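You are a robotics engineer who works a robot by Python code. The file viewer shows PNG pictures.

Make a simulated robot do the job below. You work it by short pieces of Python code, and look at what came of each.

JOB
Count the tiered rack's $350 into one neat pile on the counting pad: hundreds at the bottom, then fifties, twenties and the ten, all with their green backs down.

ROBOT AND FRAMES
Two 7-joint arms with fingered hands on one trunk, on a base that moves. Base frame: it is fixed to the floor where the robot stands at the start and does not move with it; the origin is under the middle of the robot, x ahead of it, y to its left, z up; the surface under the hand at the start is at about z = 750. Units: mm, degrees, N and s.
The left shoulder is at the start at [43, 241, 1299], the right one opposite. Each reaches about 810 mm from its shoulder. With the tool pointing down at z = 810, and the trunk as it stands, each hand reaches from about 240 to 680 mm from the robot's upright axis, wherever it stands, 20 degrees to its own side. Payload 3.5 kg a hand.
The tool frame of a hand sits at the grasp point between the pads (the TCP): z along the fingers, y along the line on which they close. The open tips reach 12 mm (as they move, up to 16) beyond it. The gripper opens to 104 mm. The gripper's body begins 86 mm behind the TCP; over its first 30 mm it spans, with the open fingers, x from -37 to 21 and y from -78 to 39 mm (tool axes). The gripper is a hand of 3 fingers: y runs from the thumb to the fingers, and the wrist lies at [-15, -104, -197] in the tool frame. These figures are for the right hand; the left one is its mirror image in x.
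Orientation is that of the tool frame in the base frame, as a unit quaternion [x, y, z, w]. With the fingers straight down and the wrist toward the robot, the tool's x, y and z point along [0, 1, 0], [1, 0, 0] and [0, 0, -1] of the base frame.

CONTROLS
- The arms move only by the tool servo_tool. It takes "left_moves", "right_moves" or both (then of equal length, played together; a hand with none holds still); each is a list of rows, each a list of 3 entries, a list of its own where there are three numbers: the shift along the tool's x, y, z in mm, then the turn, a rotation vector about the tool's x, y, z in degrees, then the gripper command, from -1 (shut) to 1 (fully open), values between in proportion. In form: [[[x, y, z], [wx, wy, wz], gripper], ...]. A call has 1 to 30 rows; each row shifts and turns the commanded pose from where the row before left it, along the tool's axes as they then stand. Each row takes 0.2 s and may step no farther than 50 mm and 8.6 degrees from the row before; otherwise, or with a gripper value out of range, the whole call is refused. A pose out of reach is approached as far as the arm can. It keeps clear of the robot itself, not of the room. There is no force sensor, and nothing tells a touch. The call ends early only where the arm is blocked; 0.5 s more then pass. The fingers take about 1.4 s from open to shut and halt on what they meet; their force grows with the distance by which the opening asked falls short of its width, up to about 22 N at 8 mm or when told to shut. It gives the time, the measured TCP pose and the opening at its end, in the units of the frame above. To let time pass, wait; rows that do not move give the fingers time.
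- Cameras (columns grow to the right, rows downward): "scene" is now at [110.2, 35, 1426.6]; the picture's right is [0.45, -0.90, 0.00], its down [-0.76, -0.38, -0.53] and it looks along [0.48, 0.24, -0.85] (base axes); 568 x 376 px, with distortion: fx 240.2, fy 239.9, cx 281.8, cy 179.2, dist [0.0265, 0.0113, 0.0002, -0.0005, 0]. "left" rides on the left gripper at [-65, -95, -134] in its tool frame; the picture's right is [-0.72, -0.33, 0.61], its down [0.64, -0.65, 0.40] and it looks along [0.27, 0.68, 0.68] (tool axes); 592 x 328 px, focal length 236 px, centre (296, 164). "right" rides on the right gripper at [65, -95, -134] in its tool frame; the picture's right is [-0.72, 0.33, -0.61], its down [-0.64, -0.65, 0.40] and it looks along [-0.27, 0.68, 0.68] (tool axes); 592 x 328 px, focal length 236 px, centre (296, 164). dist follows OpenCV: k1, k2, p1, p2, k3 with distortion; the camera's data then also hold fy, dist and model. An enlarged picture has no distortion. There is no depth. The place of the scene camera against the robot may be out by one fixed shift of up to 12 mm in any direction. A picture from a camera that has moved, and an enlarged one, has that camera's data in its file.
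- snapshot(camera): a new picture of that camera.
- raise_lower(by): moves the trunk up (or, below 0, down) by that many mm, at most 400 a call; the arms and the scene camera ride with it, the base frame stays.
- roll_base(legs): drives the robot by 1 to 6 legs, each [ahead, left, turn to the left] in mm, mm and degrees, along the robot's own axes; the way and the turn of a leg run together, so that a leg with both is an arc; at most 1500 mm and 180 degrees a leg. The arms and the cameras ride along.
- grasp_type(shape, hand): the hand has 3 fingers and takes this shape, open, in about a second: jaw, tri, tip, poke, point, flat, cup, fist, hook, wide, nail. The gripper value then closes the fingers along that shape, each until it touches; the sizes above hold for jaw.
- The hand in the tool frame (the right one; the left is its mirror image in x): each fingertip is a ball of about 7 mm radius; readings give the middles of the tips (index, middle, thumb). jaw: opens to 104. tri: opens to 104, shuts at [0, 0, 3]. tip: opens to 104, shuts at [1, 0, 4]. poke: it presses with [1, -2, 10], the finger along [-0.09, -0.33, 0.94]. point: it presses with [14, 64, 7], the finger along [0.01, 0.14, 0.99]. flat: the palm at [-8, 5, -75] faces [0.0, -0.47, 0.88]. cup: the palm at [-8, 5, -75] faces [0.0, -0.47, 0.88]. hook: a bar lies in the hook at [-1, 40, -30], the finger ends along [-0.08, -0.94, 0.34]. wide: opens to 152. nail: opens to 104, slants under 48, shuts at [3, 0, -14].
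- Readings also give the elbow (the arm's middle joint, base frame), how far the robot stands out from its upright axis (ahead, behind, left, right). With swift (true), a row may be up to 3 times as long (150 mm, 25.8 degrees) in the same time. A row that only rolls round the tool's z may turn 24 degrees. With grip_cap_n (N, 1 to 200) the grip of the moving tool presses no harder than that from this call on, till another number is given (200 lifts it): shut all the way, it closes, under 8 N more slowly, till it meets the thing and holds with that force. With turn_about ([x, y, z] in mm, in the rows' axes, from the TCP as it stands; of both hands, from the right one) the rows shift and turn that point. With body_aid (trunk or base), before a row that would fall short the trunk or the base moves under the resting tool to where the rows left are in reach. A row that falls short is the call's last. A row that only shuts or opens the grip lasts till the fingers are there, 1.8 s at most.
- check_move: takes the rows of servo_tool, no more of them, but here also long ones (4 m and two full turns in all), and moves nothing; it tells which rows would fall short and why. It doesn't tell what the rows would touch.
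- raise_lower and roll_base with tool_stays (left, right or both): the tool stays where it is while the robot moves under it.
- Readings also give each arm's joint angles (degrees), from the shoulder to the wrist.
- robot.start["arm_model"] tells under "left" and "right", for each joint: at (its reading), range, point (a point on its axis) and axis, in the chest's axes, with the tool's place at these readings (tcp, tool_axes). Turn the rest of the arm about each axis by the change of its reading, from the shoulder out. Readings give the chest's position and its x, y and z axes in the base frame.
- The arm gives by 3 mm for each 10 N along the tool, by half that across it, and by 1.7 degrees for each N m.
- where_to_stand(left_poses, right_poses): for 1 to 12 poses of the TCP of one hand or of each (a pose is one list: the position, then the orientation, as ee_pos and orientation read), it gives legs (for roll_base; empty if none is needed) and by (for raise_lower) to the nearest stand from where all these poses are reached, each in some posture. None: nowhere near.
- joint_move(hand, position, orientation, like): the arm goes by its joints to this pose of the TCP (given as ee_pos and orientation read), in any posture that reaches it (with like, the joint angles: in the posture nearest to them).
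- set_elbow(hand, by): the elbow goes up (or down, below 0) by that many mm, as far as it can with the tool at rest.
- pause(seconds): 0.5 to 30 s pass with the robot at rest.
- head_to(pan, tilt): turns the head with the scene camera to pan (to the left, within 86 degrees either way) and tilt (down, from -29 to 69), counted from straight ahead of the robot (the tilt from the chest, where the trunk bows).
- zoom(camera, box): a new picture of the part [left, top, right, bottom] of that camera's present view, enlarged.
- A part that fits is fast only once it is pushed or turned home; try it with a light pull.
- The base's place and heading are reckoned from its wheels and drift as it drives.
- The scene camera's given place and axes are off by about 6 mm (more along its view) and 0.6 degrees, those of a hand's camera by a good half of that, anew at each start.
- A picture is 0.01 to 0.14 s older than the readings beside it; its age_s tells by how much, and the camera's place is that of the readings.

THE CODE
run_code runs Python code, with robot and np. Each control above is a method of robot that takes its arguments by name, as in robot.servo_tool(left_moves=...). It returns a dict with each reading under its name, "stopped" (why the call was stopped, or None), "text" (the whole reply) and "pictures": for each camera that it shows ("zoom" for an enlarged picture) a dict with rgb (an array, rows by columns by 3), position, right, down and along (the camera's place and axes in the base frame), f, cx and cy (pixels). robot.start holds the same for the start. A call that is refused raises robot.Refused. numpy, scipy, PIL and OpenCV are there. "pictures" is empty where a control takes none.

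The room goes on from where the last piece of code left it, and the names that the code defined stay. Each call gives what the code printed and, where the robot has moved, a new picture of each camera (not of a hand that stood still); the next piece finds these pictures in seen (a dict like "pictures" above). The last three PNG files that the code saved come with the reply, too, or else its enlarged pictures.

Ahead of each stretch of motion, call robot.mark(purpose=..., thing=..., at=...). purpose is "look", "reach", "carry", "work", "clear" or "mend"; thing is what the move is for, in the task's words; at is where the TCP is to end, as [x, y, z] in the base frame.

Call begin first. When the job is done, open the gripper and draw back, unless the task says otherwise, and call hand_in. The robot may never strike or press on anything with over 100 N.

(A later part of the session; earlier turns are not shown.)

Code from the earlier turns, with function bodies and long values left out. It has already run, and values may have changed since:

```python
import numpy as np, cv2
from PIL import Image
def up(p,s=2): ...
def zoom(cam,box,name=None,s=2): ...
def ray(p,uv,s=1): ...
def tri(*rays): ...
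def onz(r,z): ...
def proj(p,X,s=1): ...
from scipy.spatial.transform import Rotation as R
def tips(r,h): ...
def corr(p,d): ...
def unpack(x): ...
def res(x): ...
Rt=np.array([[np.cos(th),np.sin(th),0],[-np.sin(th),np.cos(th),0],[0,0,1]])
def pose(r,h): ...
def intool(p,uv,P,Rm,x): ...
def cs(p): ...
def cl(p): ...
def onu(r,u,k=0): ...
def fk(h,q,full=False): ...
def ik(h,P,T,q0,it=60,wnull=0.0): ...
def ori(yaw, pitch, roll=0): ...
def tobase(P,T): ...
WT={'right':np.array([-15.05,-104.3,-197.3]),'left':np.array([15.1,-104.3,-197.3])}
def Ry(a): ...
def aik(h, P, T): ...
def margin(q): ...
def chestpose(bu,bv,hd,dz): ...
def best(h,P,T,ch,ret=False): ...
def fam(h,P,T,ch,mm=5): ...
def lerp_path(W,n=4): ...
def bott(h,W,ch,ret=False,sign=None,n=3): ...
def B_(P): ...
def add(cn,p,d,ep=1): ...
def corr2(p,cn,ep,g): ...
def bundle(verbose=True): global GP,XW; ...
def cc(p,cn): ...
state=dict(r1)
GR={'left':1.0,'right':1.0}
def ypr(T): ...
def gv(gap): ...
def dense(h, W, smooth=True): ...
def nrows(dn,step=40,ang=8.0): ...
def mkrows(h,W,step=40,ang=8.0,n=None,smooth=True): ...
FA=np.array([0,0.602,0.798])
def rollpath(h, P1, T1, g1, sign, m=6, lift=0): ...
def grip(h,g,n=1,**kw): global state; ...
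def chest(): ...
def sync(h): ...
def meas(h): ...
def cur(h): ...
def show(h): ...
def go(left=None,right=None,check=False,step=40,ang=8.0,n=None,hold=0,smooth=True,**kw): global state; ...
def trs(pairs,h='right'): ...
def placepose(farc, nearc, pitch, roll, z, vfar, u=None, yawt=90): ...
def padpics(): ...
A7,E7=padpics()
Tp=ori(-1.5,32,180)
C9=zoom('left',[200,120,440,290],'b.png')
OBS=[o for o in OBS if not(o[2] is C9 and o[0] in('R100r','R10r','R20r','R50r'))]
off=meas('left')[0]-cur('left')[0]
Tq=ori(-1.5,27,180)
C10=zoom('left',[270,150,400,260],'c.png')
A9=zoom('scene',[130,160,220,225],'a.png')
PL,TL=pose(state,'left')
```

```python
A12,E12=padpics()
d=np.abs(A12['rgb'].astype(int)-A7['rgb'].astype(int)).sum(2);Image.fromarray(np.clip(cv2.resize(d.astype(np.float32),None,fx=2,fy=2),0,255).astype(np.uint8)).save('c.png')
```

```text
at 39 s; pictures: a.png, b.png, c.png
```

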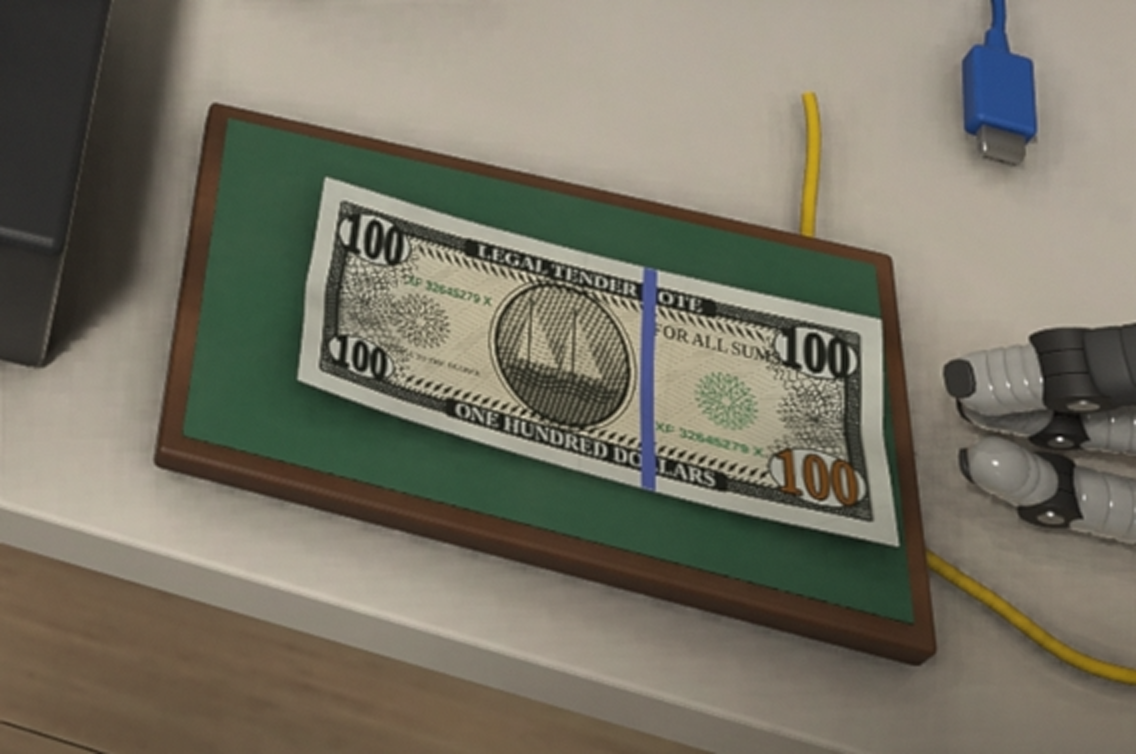

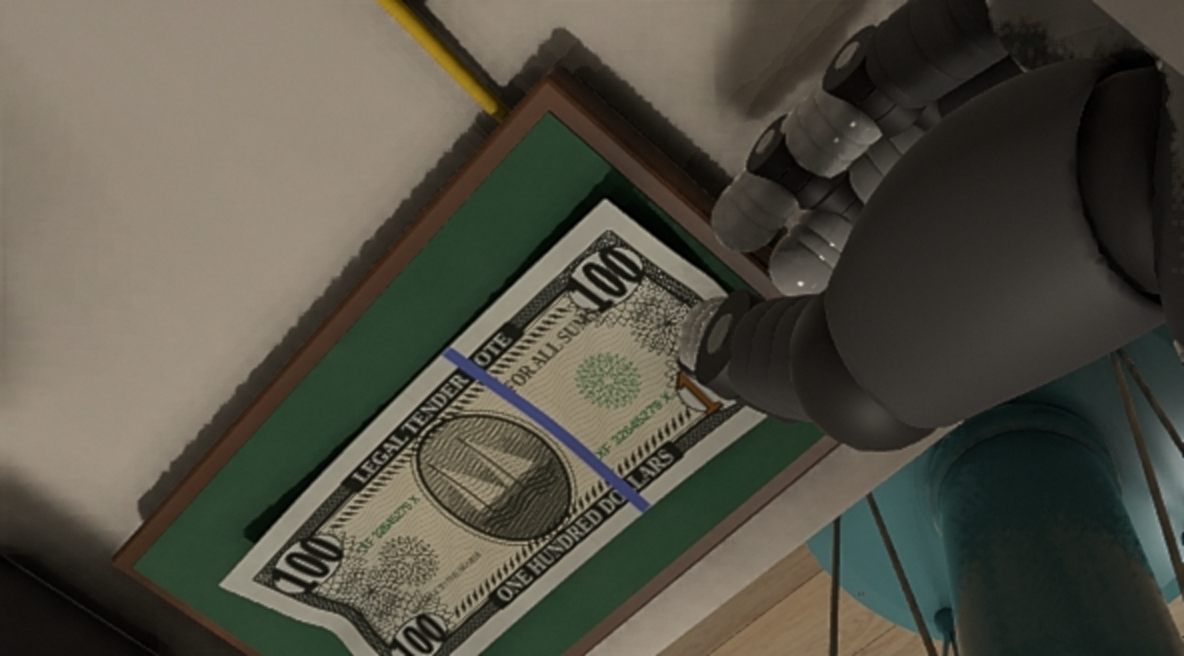

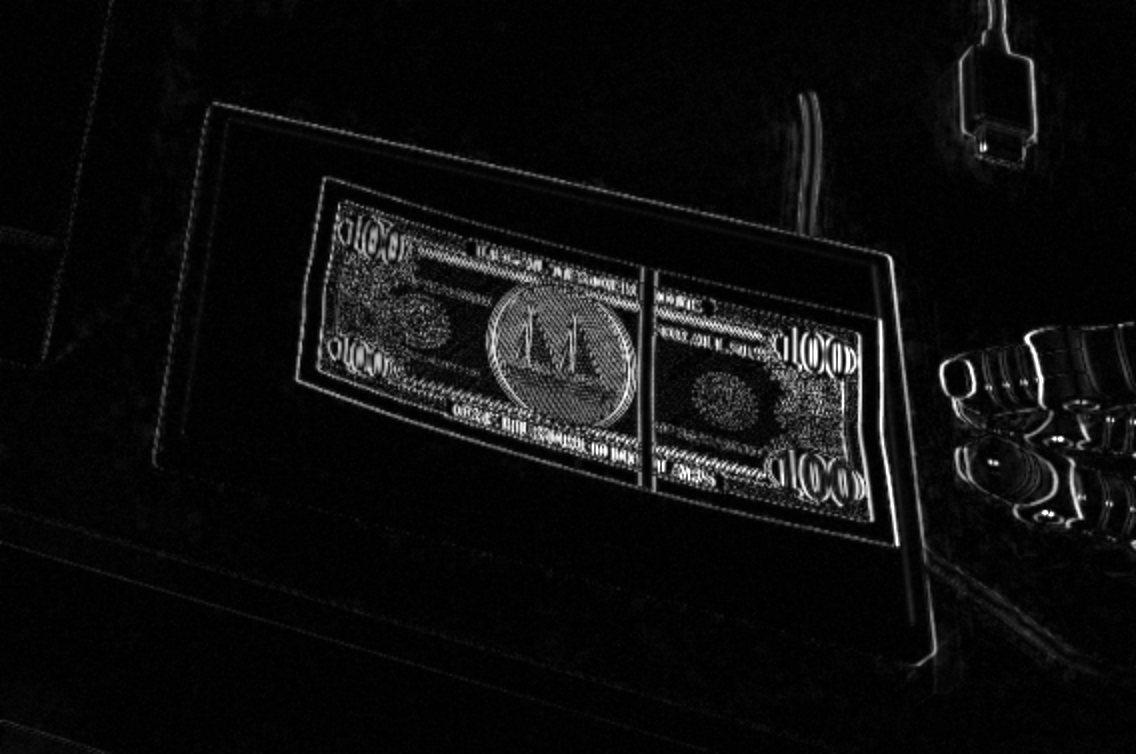

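```python
robot.mark(purpose='carry',thing='the green-side-up hundred, turned over, to the right hand',at=B_([455,10,925]))
W=[([445,322,800],ori(-1.5,22,180),-1),([385,323,845],ori(-1.5,20,180),-1),([372,323,885],ori(-3,20,178),-1)]
if go(left=W,check=True): r=go(left=W,step=24,grip_cap_n=4);print(r['left_fingertips'])
A13=zoom('scene',[80,120,250,260],'a.png')
C13=zoom('left',[200,120,480,328],'b.png')
```

```text
5 rows; every row is in reach
left P [369.6 321.1 884.4] err [-2.4 -1.9 -0.6] ypr [ -3.   20.2 178. ] gap 0.0 q [-25, 0, 42, 116, 141, -42, -111] elb [-64. 174. 890.]
[[-5.8, 4.4, 5.1], [10.9, 3.1, 4.7], [0.5, -6.8, 4.3]]
at 42 s; pictures: scene, left, a.png, b.png
```

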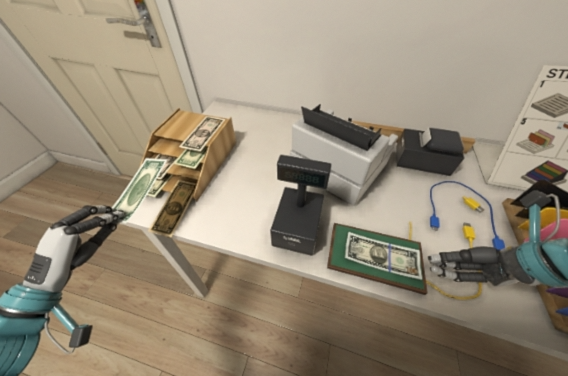

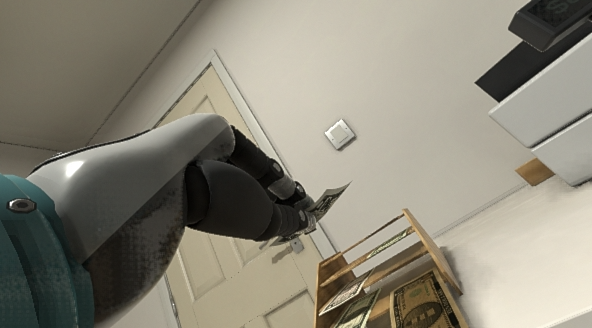

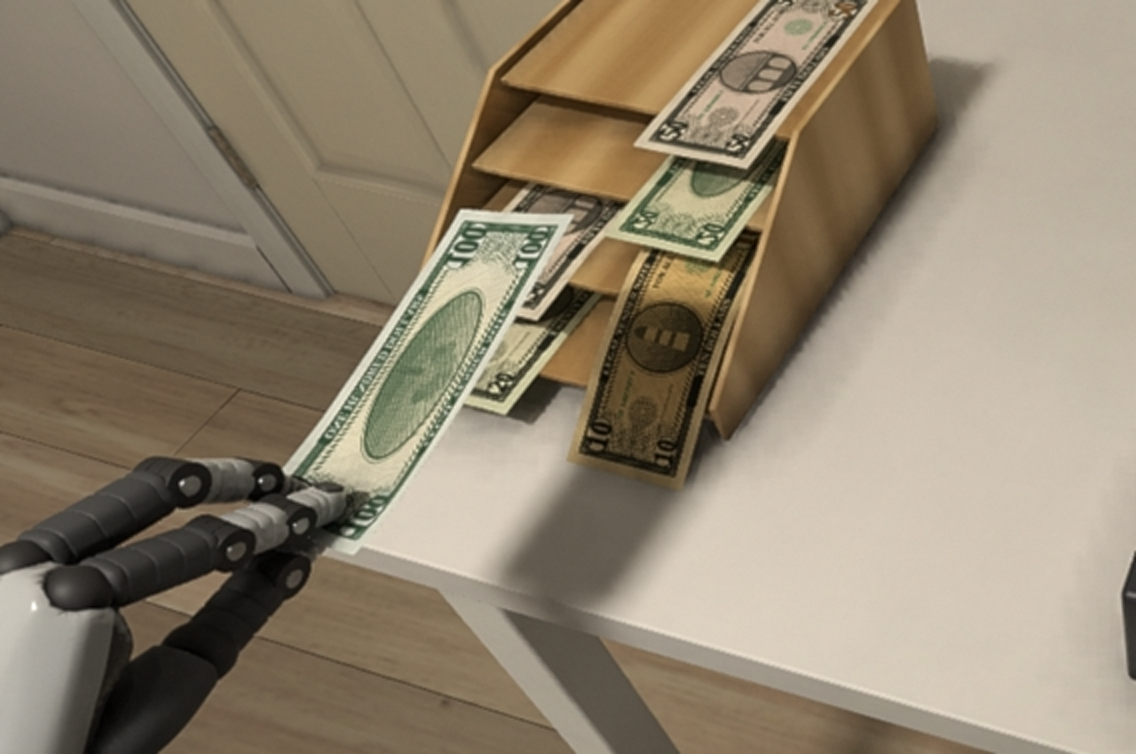

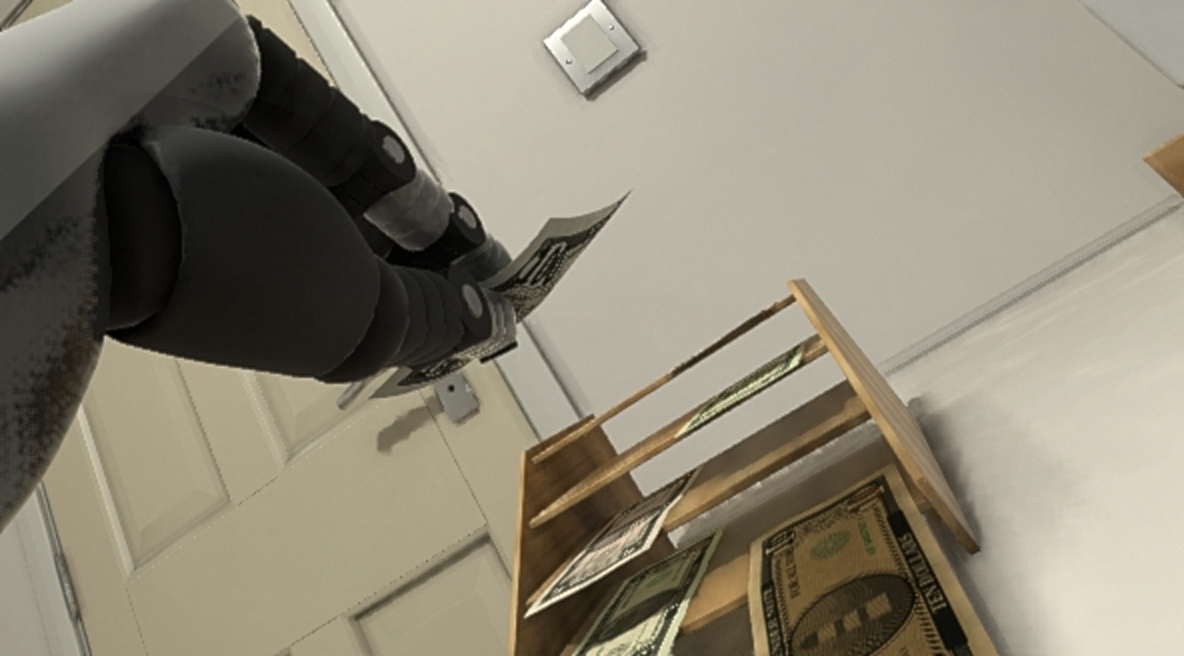

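```python
A14=zoom('scene',[135,160,225,245],'a.png')
C14=zoom('left',[340,225,500,328],'b.png')
Q=trs([('farR',(A13,'scene',(573,214)),(C13,'left',(632,190))),('nearR',(A13,'scene',(355,556)),(C13,'left',(550,218)))],'left')
```

```text
farR tool [-25.7  75.8 127.5] [0.4 0.4] tab [514.3 290.6 912.4]
nearR tool [-29.6  -4.3  -6.5] [0.3 0.3] tab [360.9 291.7 883.6]
at 42 s; pictures: a.png, b.png
```

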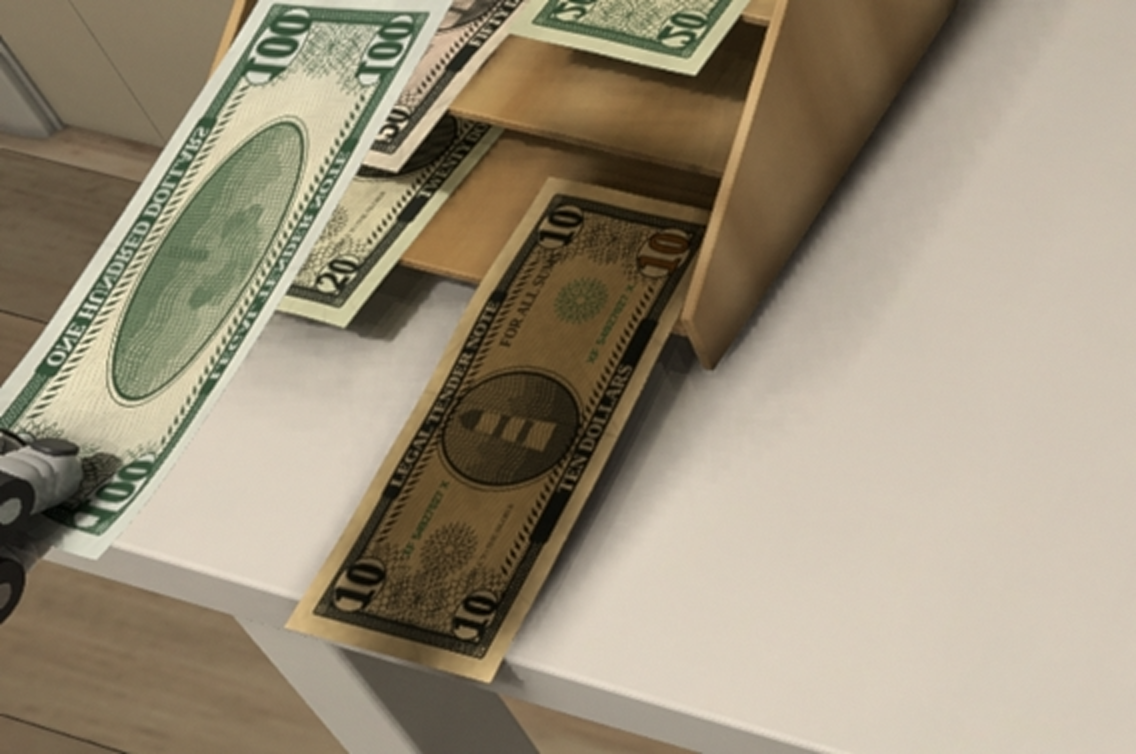

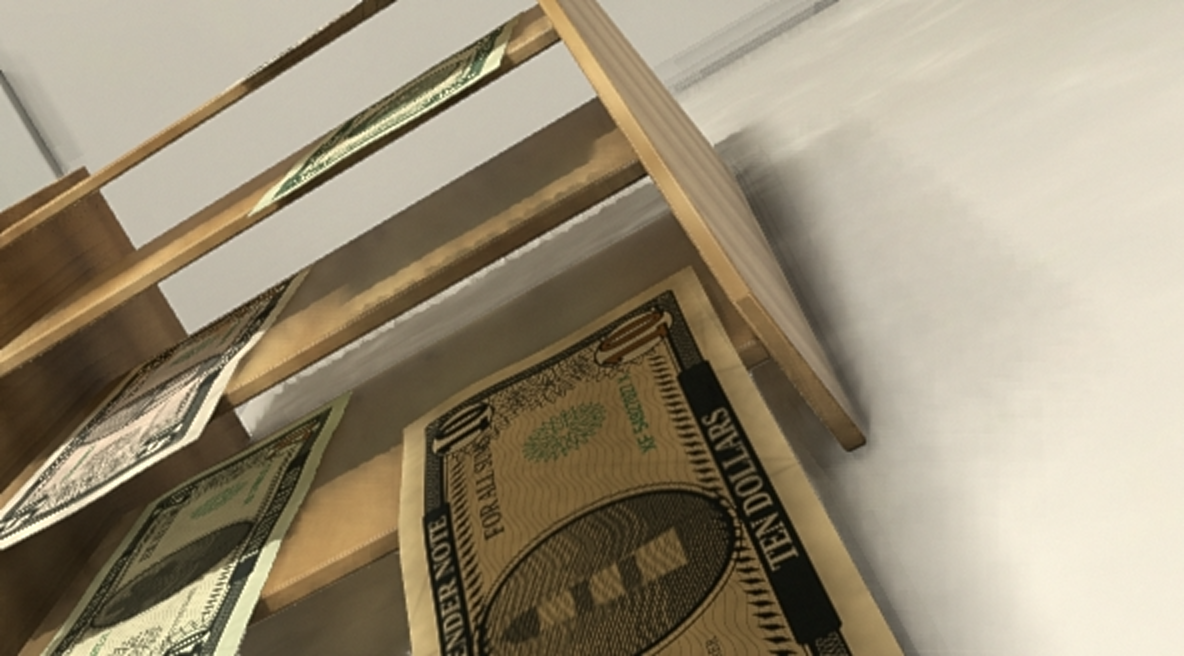

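```python
A15=zoom('scene',[135,160,225,245],'a.png')
print(np.abs(A15['rgb'].astype(int)-A14['rgb']).mean())
for n,uv,z in [('fl',(285,627),753),('fr',(492,683),753),('bl',(551,178),773)]: print(n,Rt@onz(ray(cc(A14,'scene'),uv,2),z))
Q=trs([('bl',(A14,'scene',(551,178)),(C14,'left',(403,428)))],'left')
print([Rt@onz(ray(cc(A14,'scene'),uv,2),751.4) for uv in [(115,543),(515,665),(820,750)]])
```

```text
0.8247935891209325
fl [409.1 341.9 753. ]
fr [408.6 275.6 753. ]
bl [565.6 344.8 773. ]
bl tool [ 32.2 -34.  217.7] [0. 0.] tab [563.2 342.1 776.4]
[array([421.1, 408.4, 751.4]), array([415.8, 273.5, 751.4]), array([414.2, 179.5, 751.4])]
at 42 s; pictures: a.png
```

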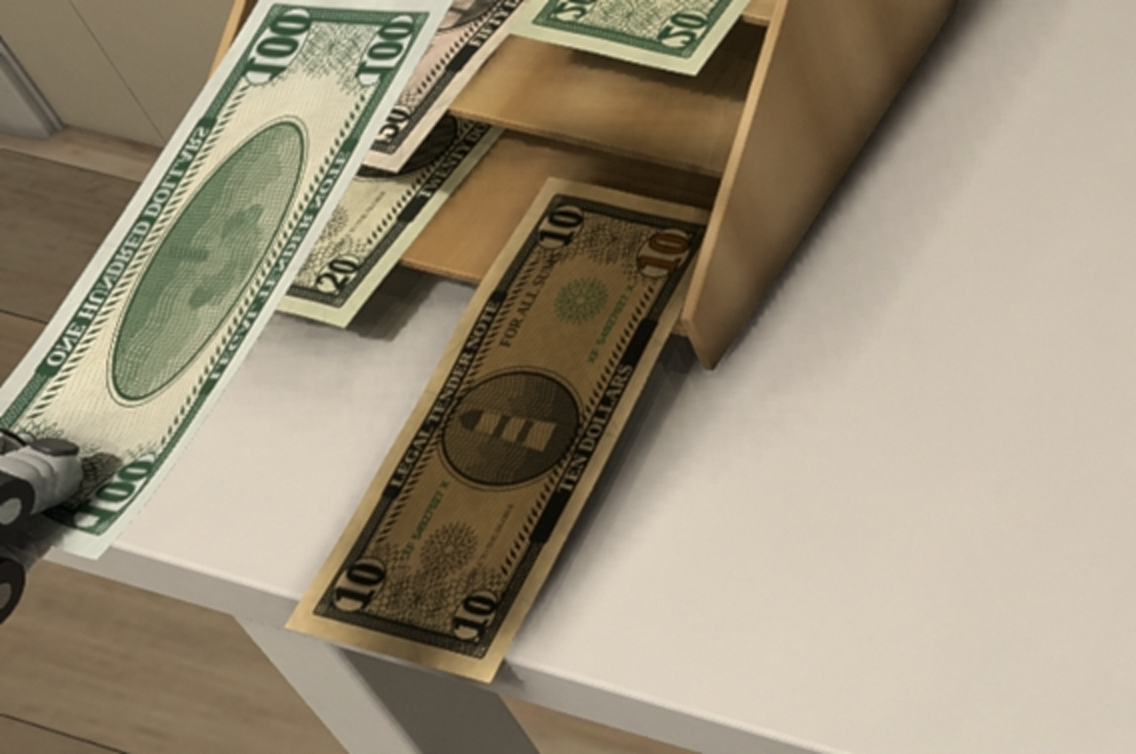

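```python
def rollpath(h,P1,T1,g1,sign,m=6,bow=(0,0,0),start=None):
    P0,T0=start or cur(h);W0=P0+T0@WT[h];W1=np.array(P1)+T1@WT[h];a0,a1=T0@FA,T1@FA
    sw=np.cross(a0,a1);sw=sw/np.linalg.norm(sw)*np.arccos(np.clip(a0@a1/(FA@FA),-1,1))
    D_=(R.from_rotvec(sw).as_matrix()@T0).T@T1;an=R.from_matrix(D_).as_rotvec()@FA/np.linalg.norm(FA)
    if an*sign<0: an+=2*np.pi*sign
    out=[]
    for t in np.linspace(0,1,m+1)[1:]:
        T=R.from_rotvec(sw*t).as_matrix()@T0@R.from_rotvec(FA/np.linalg.norm(FA)*an*t).as_matrix()
        out.append((W0+(W1-W0)*t-T@WT[h]+np.array(bow)*np.sin(np.pi*t),T,GR[h]+(g1-GR[h])*t))
    print('turn',round(np.degrees(an)));return out
tipT=np.array([6,72,129.])
THL=ori(-88,-18);HL=np.array([440,10,945.])
WL=rollpath('left',HL,THL,-1,-1,bow=(-85,25,10))
for P,T,g in WL: print(P.round(),ypr(T).round(),'tip',(P+T@tipT).round(),'wrist',(P+T@WT['left']).round())
WR=[([480,-305,850],ori(87,22,-3),gv(20)),([440,-195,915],ori(89,10,0),gv(40))]
go(left=WL,right=WR,check=True)
```

```text
turn -176
[357. 248. 900.] [-34.  21. 151.] tip [497. 202. 909.] wrist [153. 339. 881.]
[337. 184. 918.] [-61.  16. 122.] tip [457.  98. 914.] wrist [167. 329. 906.]
[331. 132. 934.] [-81.   5.  94.] tip [421.  15. 923.] wrist [199. 313. 929.]
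[349.  87. 947.] [-92.  -8.  66.] tip [407. -48. 930.] wrist [255. 290. 949.]
[389.  46. 951.] [-93. -17.  34.] tip [416. -98. 929.] wrist [330. 261. 967.]
[440.  10. 945.] [-88. -18.  -0.] tip [ 439. -135.  916.] wrist [417. 229. 983.]
25 rows; every row is in reach
at 42 s; pictures: scene
```

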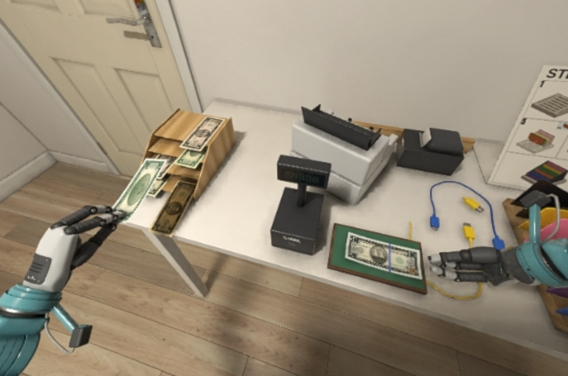

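```python
r=go(left=WL,right=WR,hold=1);print(r['left_fingertips'],r['right_fingertips'])
def hopics():
    return zoom('scene',[240,170,420,300],'a.png'),zoom('left',[240,130,460,310],'b.png'),zoom('right',[132,130,352,310],'c.png')
A5,C5,E5=hopics()
```

```text
left P [440.9  10.5 943.9] err [ 0.9  0.5 -1.1] ypr [-88.  -18.2  -0. ] gap 0.0 q [41, 59, -49, 112, 127, -47, 105] elb [ 199.  399. 1008.]
right P [ 441.2 -195.3  914.9] err [ 1.2 -0.3 -0.1] ypr [88.5  9.9 -0.2] gap 37.0 q [68, 62, -71, 119, -80, 54, -43] elb [ 239. -582. 1070.]
[[-5.8, 4.4, 5.1], [10.9, 3.1, 4.7], [0.5, -6.8, 4.3]] [[5.9, 27.0, 4.0], [-10.8, 26.4, 4.4], [0.3, -28.4, 2.4]]
at 48 s; pictures: scene, right, left, a.png, b.png, c.png
```

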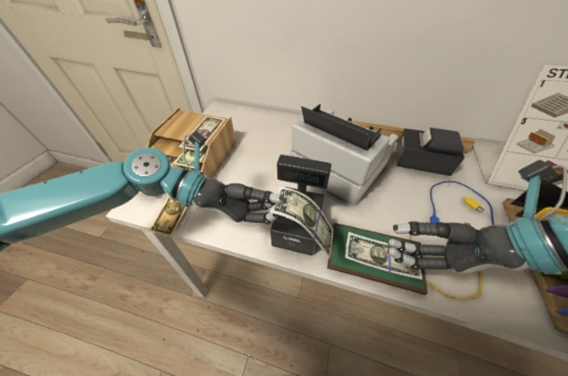

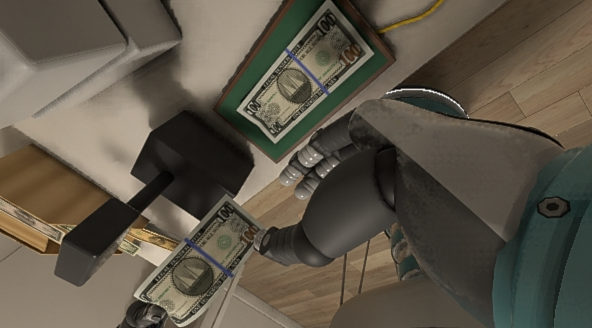

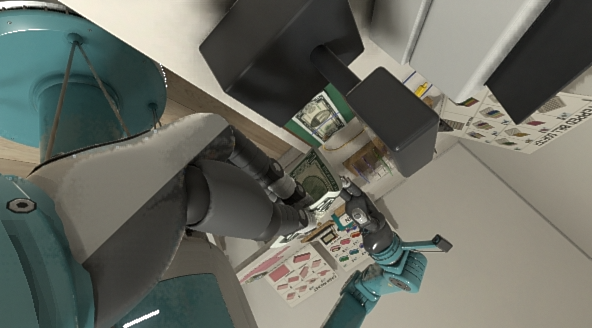

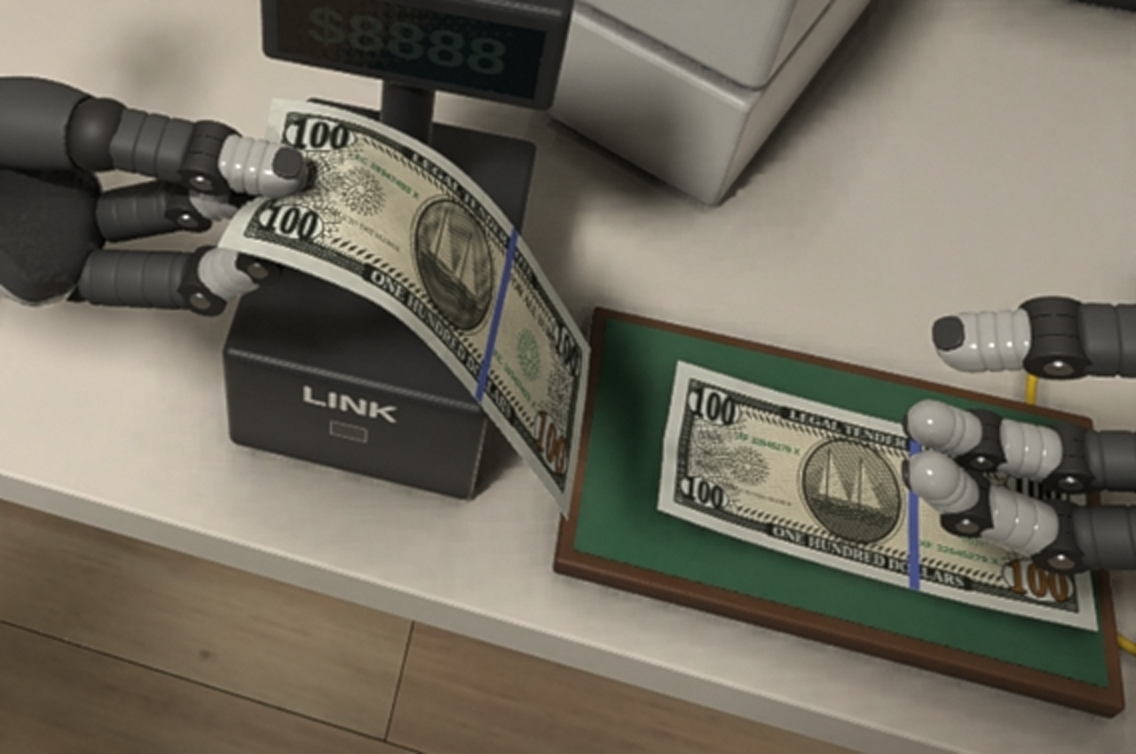

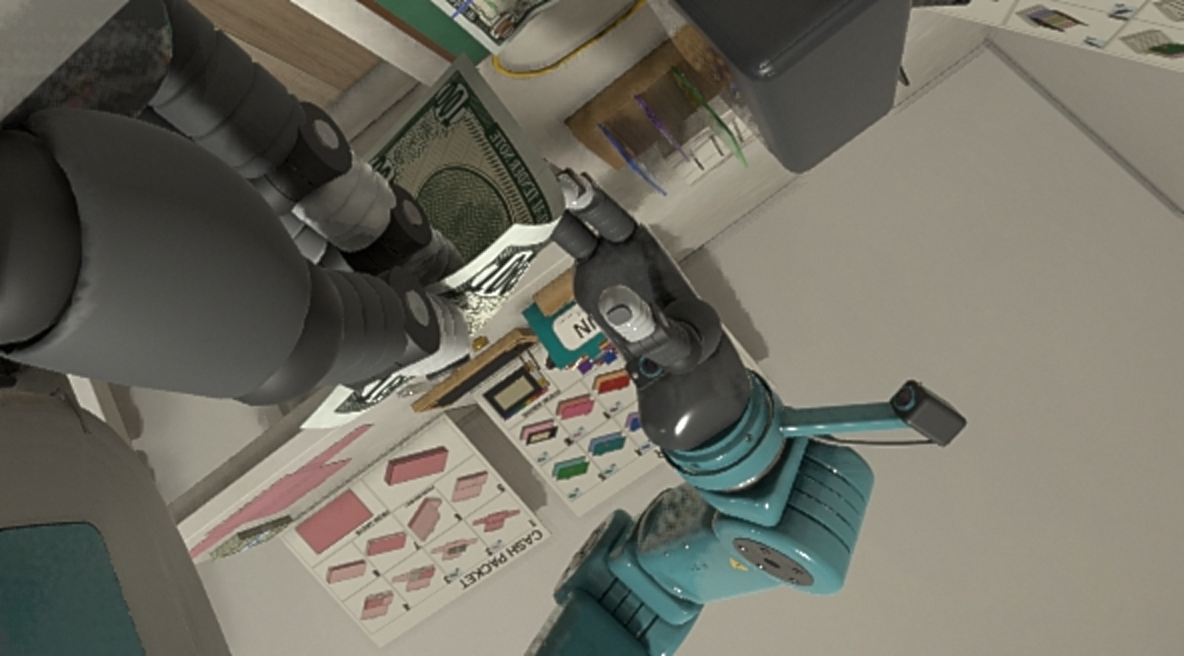

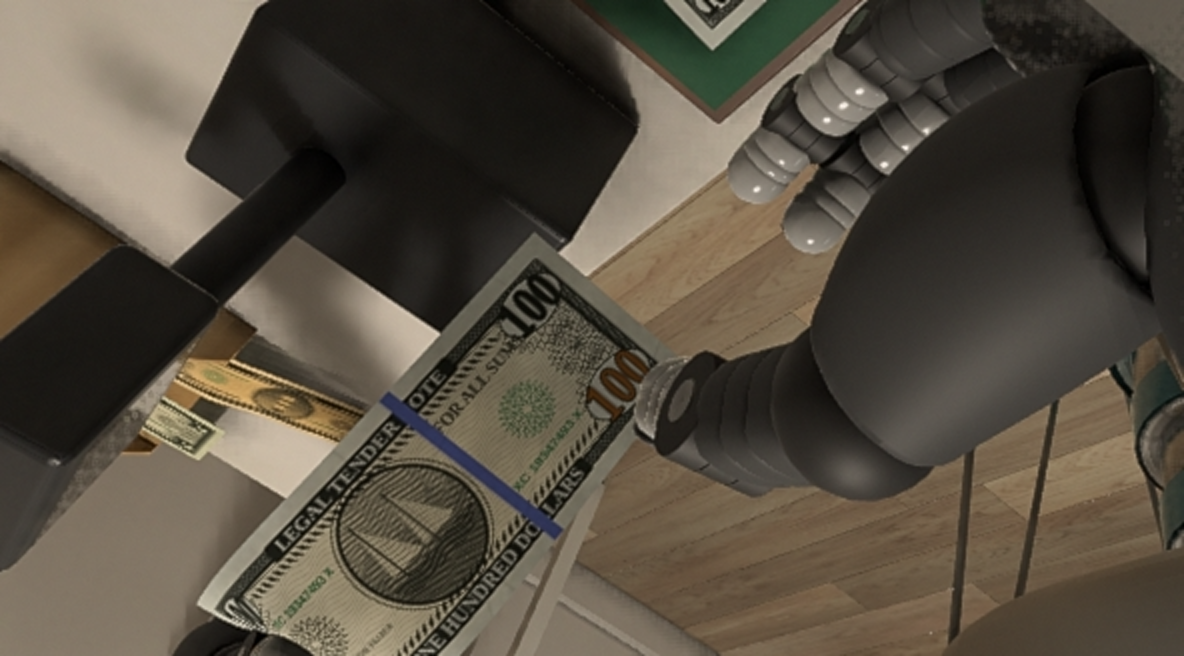

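```python
Q=trs([('fB',(A5,'scene',(589,351)),(E5,'right',(535,232))),('fB2',(A5,'scene',(589,351)),(C5,'left',(463,52))),('bB',(A5,'scene',(514,233)),(E5,'right',(384,396))),('bF',(A5,'scene',(480,400)),(E5,'right',(558,536))),('nB',(A5,'scene',(271,98)),(E5,'right',(197,604))),('nF',(A5,'scene',(218,246)),(C5,'left',(300,427)))],'left')
for z in (Q['fB'][2]-3,Q['fB'][2],Q['fB'][2]+3,Q['fB'][2]+6):
    p=Rt@onz(ray(cc(A5,'scene'),(567,518),2),z);print(p,np.linalg.norm(p-Q['fB']),np.linalg.norm(p-Q['bF']),np.linalg.norm(Q['fB']-Q['bB']))
```

```text
fB tool [-20.6 118.1  72.3] [0.2 0.2] tab [465.2 -94.2 854.2]
fB2 tool [-20.3 117.1  72.9] [0.6 0.6] tab [464.9 -94.5 855.3]
bB tool [-26.8  59.3  57.6] [0. 0.] tab [470.3 -61.7 905.5]
bF tool [38.4 52.3 57. ] [0.3 0.3] tab [405.  -61.2 912. ]
nB tool [-30.5  -5.1  -6.8] [0.7 0.7] tab [471.1  19.6 946.6]
nF tool [ 30.  -11.4  -5.1] [0.4 0.4] tab [410.6  17.9 953.2]
[404.6 -95.1 851.2] 60.61824652662486 69.60485981258225 60.927766013592716
[403.2 -94.9 854.2] 61.97177185965592 66.90936353651082 60.927766013592716
[401.8 -94.7 857.2] 63.47147614916123 64.27354377859085 60.927766013592716
[400.4 -94.5 860.2] 65.10725876081395 61.70504851729428 60.927766013592716
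at 48 s; pictures: none, as the robot has not moved
```

```python
def endframe(eB,eF,bB,bF,mis,depth=10,lat=0):
    x=(eB-eF);x/=np.linalg.norm(x);z=(bB+bF)/2-(eB+eF)/2;z-=x*(z@x);z/=np.linalg.norm(z);Tb=np.c_[x,np.cross(z,x),z]
    T=Tb@R.from_euler('x',-mis,degrees=True).as_matrix()
    return (eB+eF)/2+z*depth+x*lat-T@[0,-1.5,4.5],T,z
dz=np.array([0,0,60.])
Pg,Tg,zb=endframe(Q['fB']+dz,np.array([400.2,-94.5,860.4])+dz,Q['bB']+dz,Q['bF']+dz,22);print(Pg,ypr(Tg))
PL_,TL_=cur('left')
robot.mark(purpose='reach',thing='the free end of the second hundred',at=B_(Pg))
WL=[(PL_+dz,TL_,-1)];WR=[(Pg-zb*30-Tg@[0,0,8],Tg,gv(40))]
if go(left=WL,right=WR,check=True): r=go(left=WL,right=WR,hold=1)
def hopics():
    return zoom('scene',[240,150,420,290],'a.png'),zoom('left',[240,110,460,290],'b.png'),zoom('right',[142,130,362,310],'c.png')
A5,C5,E5=hopics()
```

```text
[433.1 -91.8 921.9] [ 86.4 -35.4   6.7]
6 rows; every row is in reach
left P [ 439.1   10.4 1005.1] err [-0.9  0.4  0.1] ypr [-87.9 -18.    0.1] gap 0.0 q [47, 63, -47, 118, 127, -48, 115] elb [ 204.  410. 1030.]
right P [ 431.8 -114.4  892.1] err [ 1.4 -0.   0.1] ypr [ 86.3 -36.    6.3] gap 37.1 q [33, 40, -53, 97, -40, 47, -97] elb [ 204. -512.  929.]
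at 50 s; pictures: scene, right, left, a.png, b.png, c.png
```

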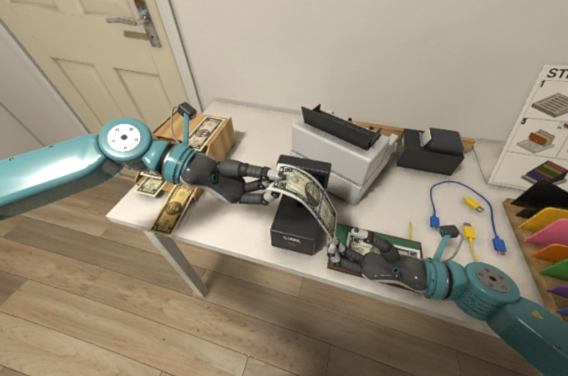

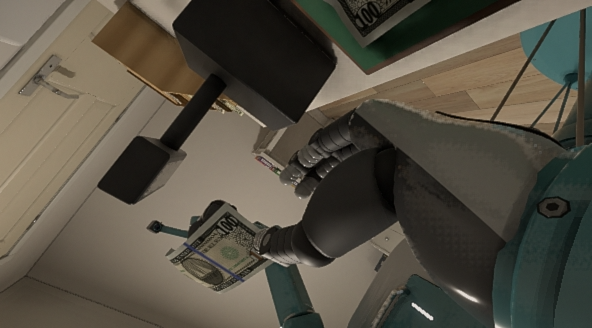

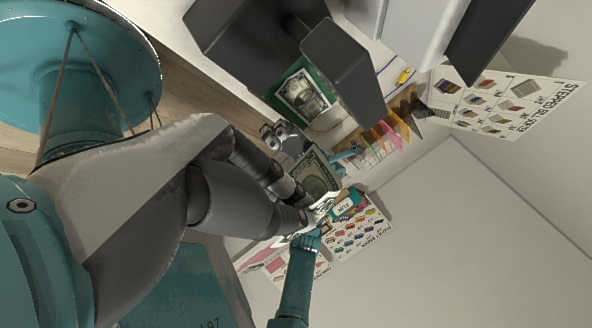

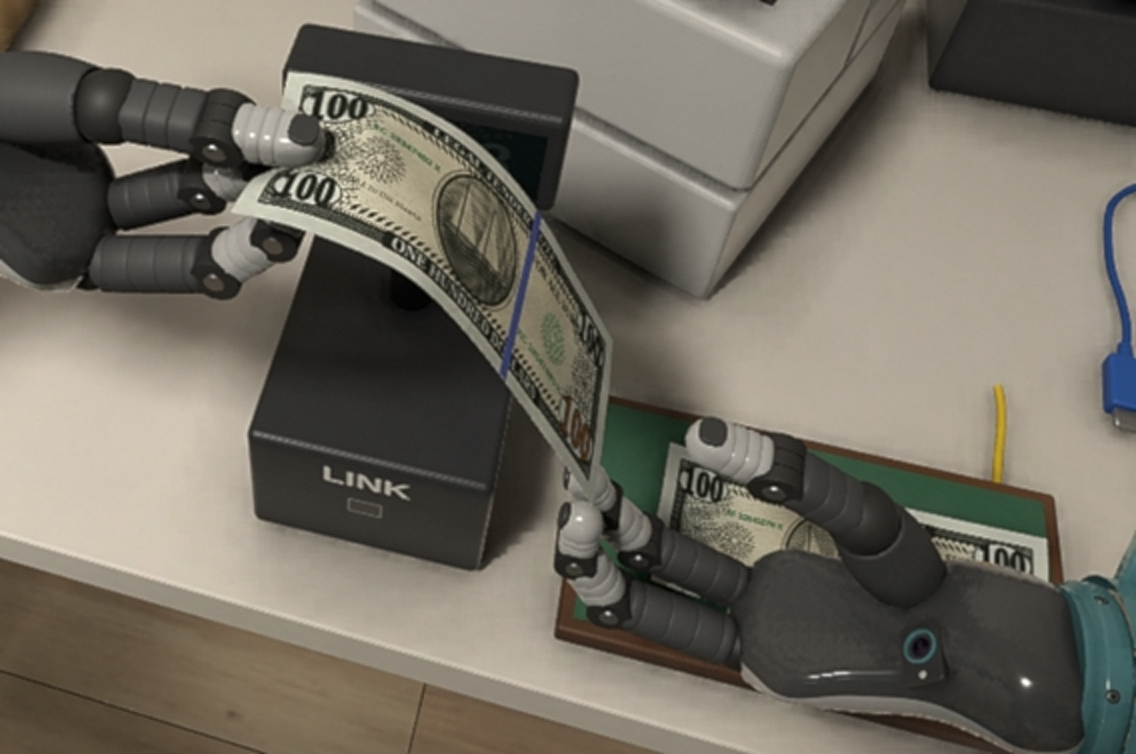

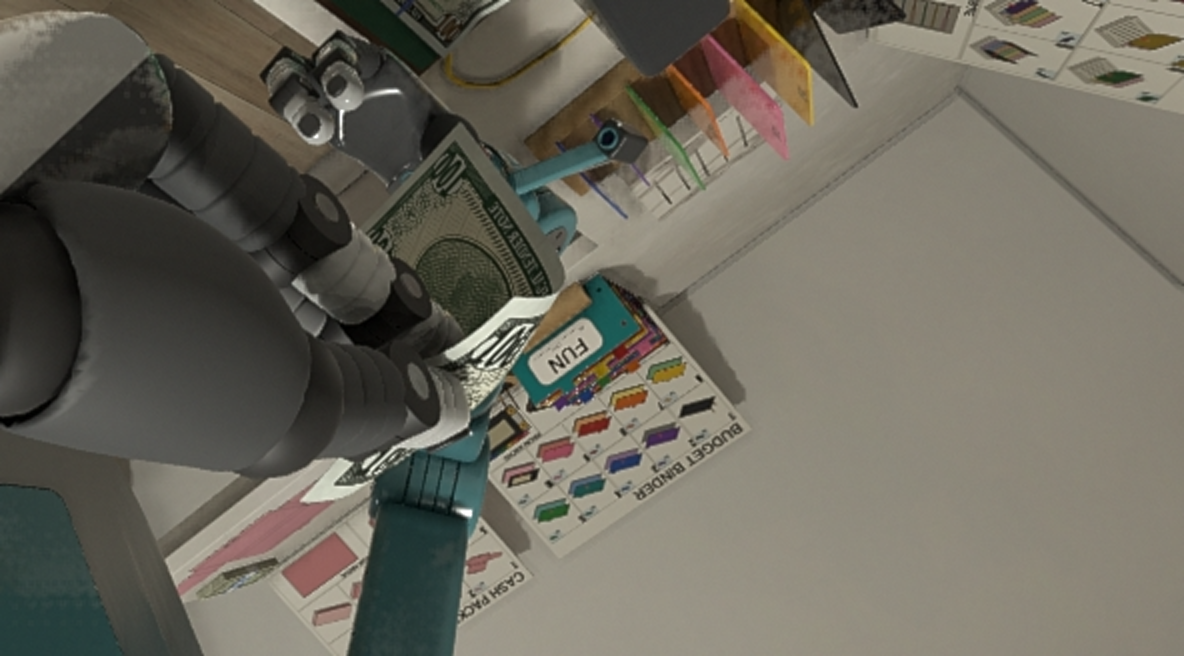

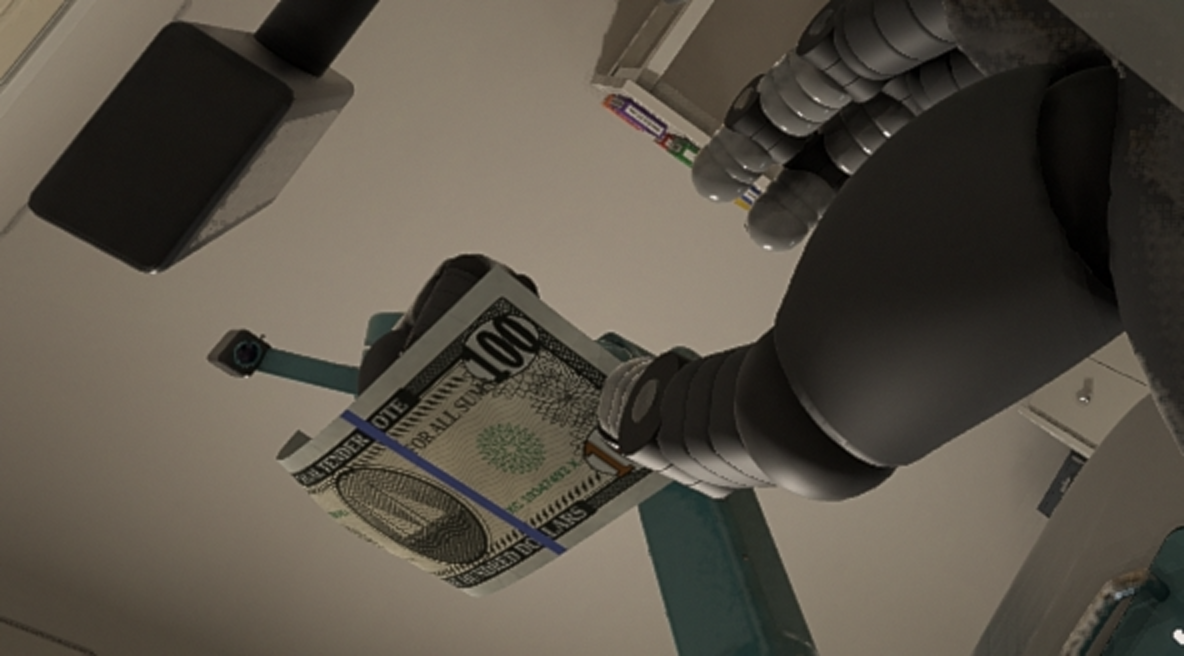

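```python
Q=trs([('fB',(A5,'scene',(613,342)),(E5,'right',(499,263)),(C5,'left',(461,121))),('bB',(A5,'scene',(539,215)),(E5,'right',(344,414))),('bF',(A5,'scene',(504,376)),(E5,'right',(562,551)))],'right')
def onray_dist(r,P,d,near):
    o,dd=r;o=Rt@o;dd=Rt@dd;b=dd@(o-P);c=(o-P)@(o-P)-d*d;s=np.sqrt(max(b*b-c,0));return min([o+dd*(-b+s),o+dd*(-b-s)],key=lambda x:np.linalg.norm(x-near))
fF=onray_dist(ray(cc(A5,'scene'),(591,508),2),Q['fB'],65.7,Q['fB']+Q['bF']-Q['bB']);print(fF)
Pg,Tg,zb=endframe(Q['fB'],fF,Q['bB'],Q['bF'],22);print(Pg,ypr(Tg))
assert np.linalg.norm(Pg-[433,-92,922])<8
r=go(right=[(Pg,Tg,gv(24))],step=14,grip_cap_n=3)
r=grip('right',-1,3,grip_cap_n=3)
A5,C5,E5=hopics()
```

```text
fB tool [30.7 -8.1 31.5] [0.1 0.7 0.7] tab [464.7 -93.8 914.4]
bB tool [ 31.  -31.1  88.1] [0. 0.] tab [469.6 -61.7 966.2]
bF tool [-33.7 -30.1  88.5] [0.5 0.5] tab [405.1 -60.7 971.3]
[399.2 -93.6 919.4]
[432.3 -91.1 921.5] [ 86.6 -35.9   5.4]
right P [434.2 -91.6 921.6] err [ 1.9 -0.5  0.1] ypr [ 86.4 -36.1   5.1] gap 27.6 q [36, 40, -55, 102, -42, 41, -92] elb [ 217. -506.  932.]
right P [434.3 -91.5 921.6] err [ 2.  -0.4  0.1] ypr [ 86.6 -36.2   5.1] gap 0.2 q [36, 40, -55, 102, -42, 41, -92] elb [ 218. -504.  932.]
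[[5.6, 1.8, 4.8], [-11.6, 0.6, 5.2], [-0.1, -8.2, 4.3]] None
at 54 s; pictures: scene, right, a.png, b.png, c.png
```

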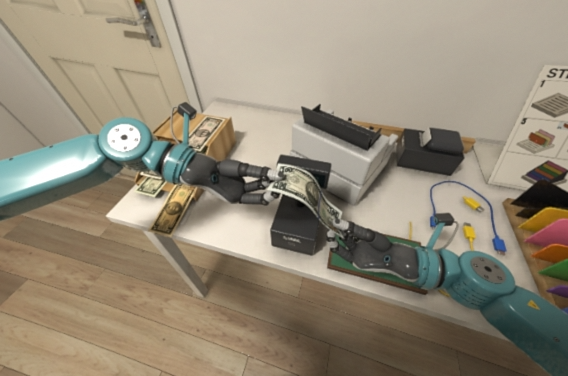

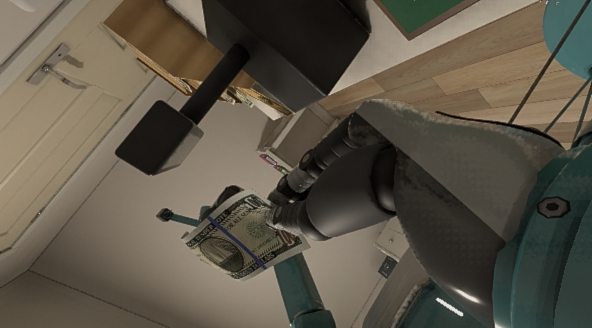

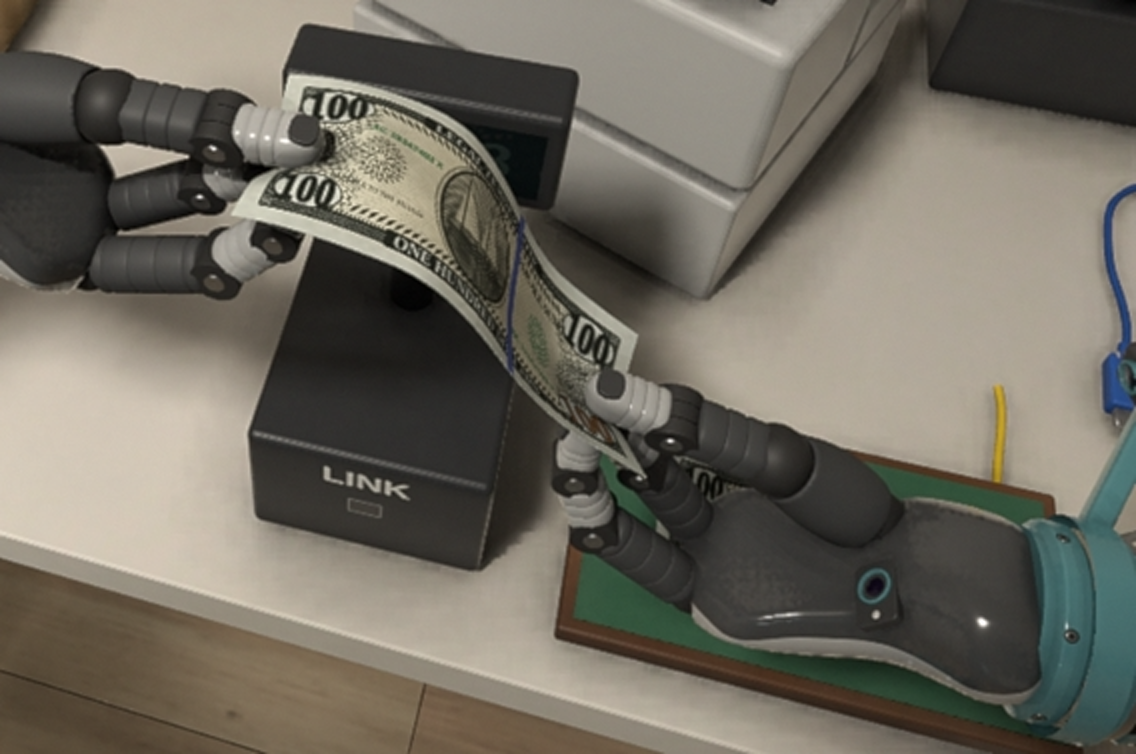

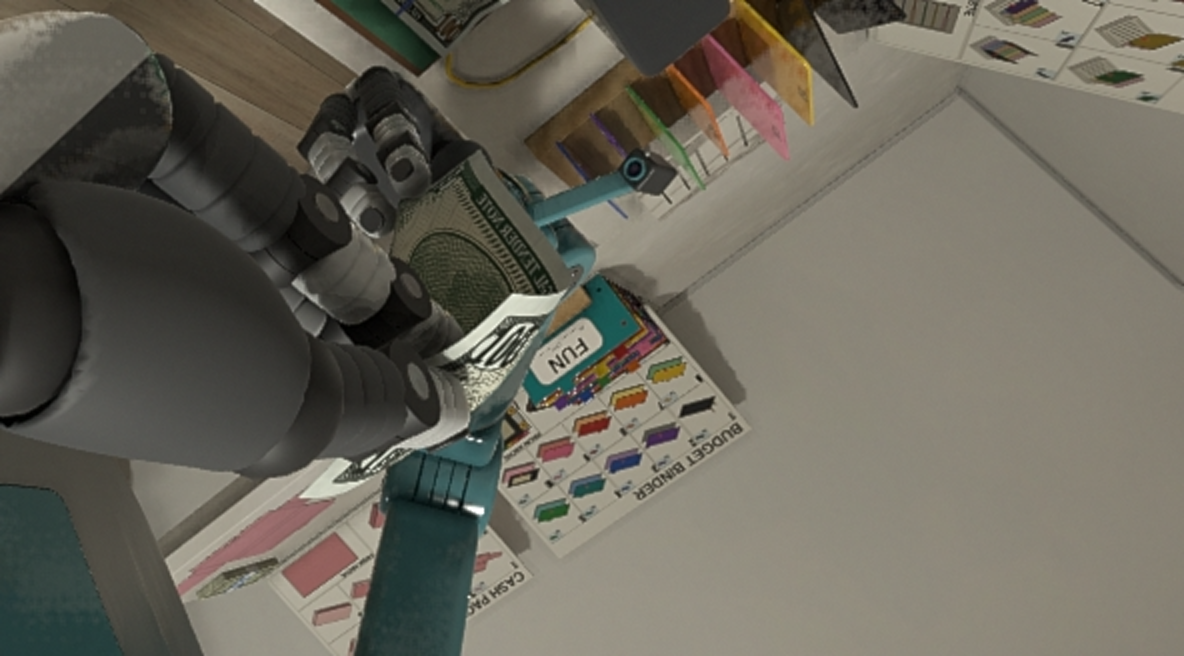

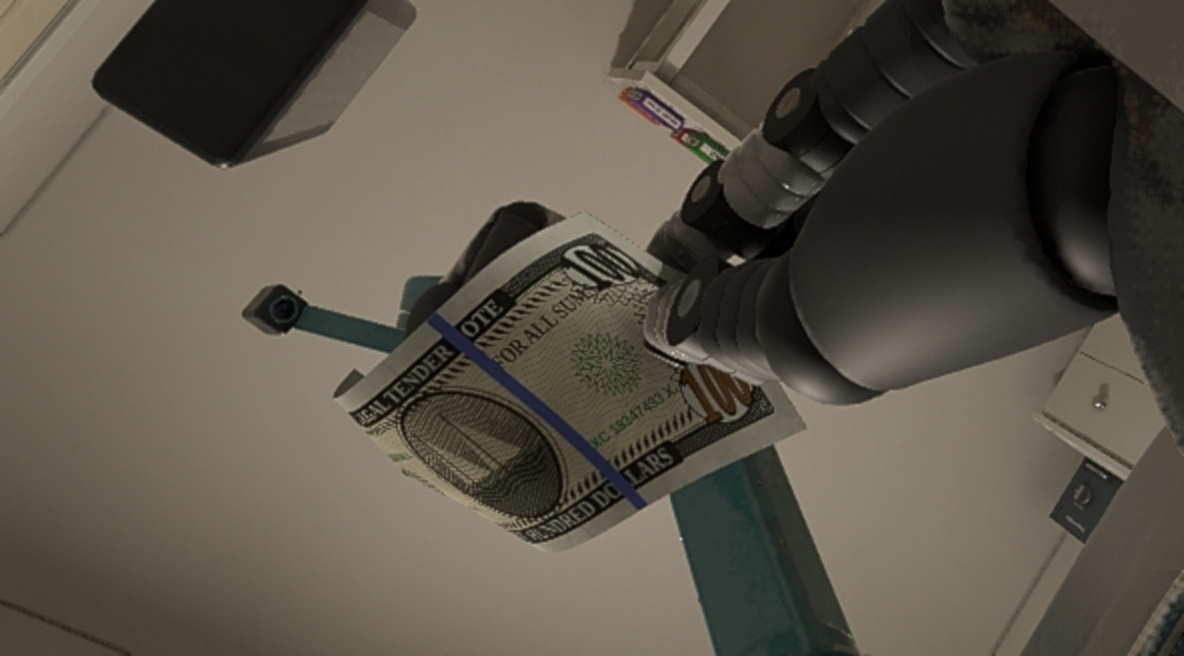

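```python
robot.mark(purpose='carry',thing='the second hundred, onto the pile',at=B_([486,-272,788]))
r=grip('left',gv(28),1)
P,T=cur('left')
WL=[(P+[0,60,-10],T,gv(22))];WR=[([445,-150,905],ori(87,-15,2),-1),([480,-255,850],ori(87,17,-5),-1)]
if go(left=WL,right=WR,check=True): r=go(left=WL,right=WR,step=25,hold=1)
def padpics(sb=[305,195,445,305],rb=[130,130,350,328]):
    return zoom('scene',sb,'a.png'),zoom('right',rb,'b.png')
A7,E7=padpics()
```

```text
left P [ 439.1   10.3 1004.8] err [-0.9  0.3 -0.2] ypr [-88.  -18.1   0. ] gap 26.5 q [47, 63, -47, 118, 128, -48, 114] elb [ 202.  408. 1034.]
[[-6.4, 20.8, 3.8], [11.1, 22.3, 3.6], [-0.2, -22.3, 3.6]] None
7 rows; every row is in reach
left P [442.7  69.9 995.7] err [ 2.7 -0.1  0.7] ypr [-88.  -18.1   0. ] gap 21.7 q [41, 69, -43, 112, 138, -54, 101] elb [ 178.  424. 1049.]
right P [ 480.8 -255.6  848.9] err [ 0.8 -0.6 -1.1] ypr [86.5 16.7 -5. ] gap 0.2 q [66, 62, -75, 107, -83, 53, -56] elb [ 236. -586. 1063.]
at 57 s; pictures: scene, right, left, a.png, b.png
```

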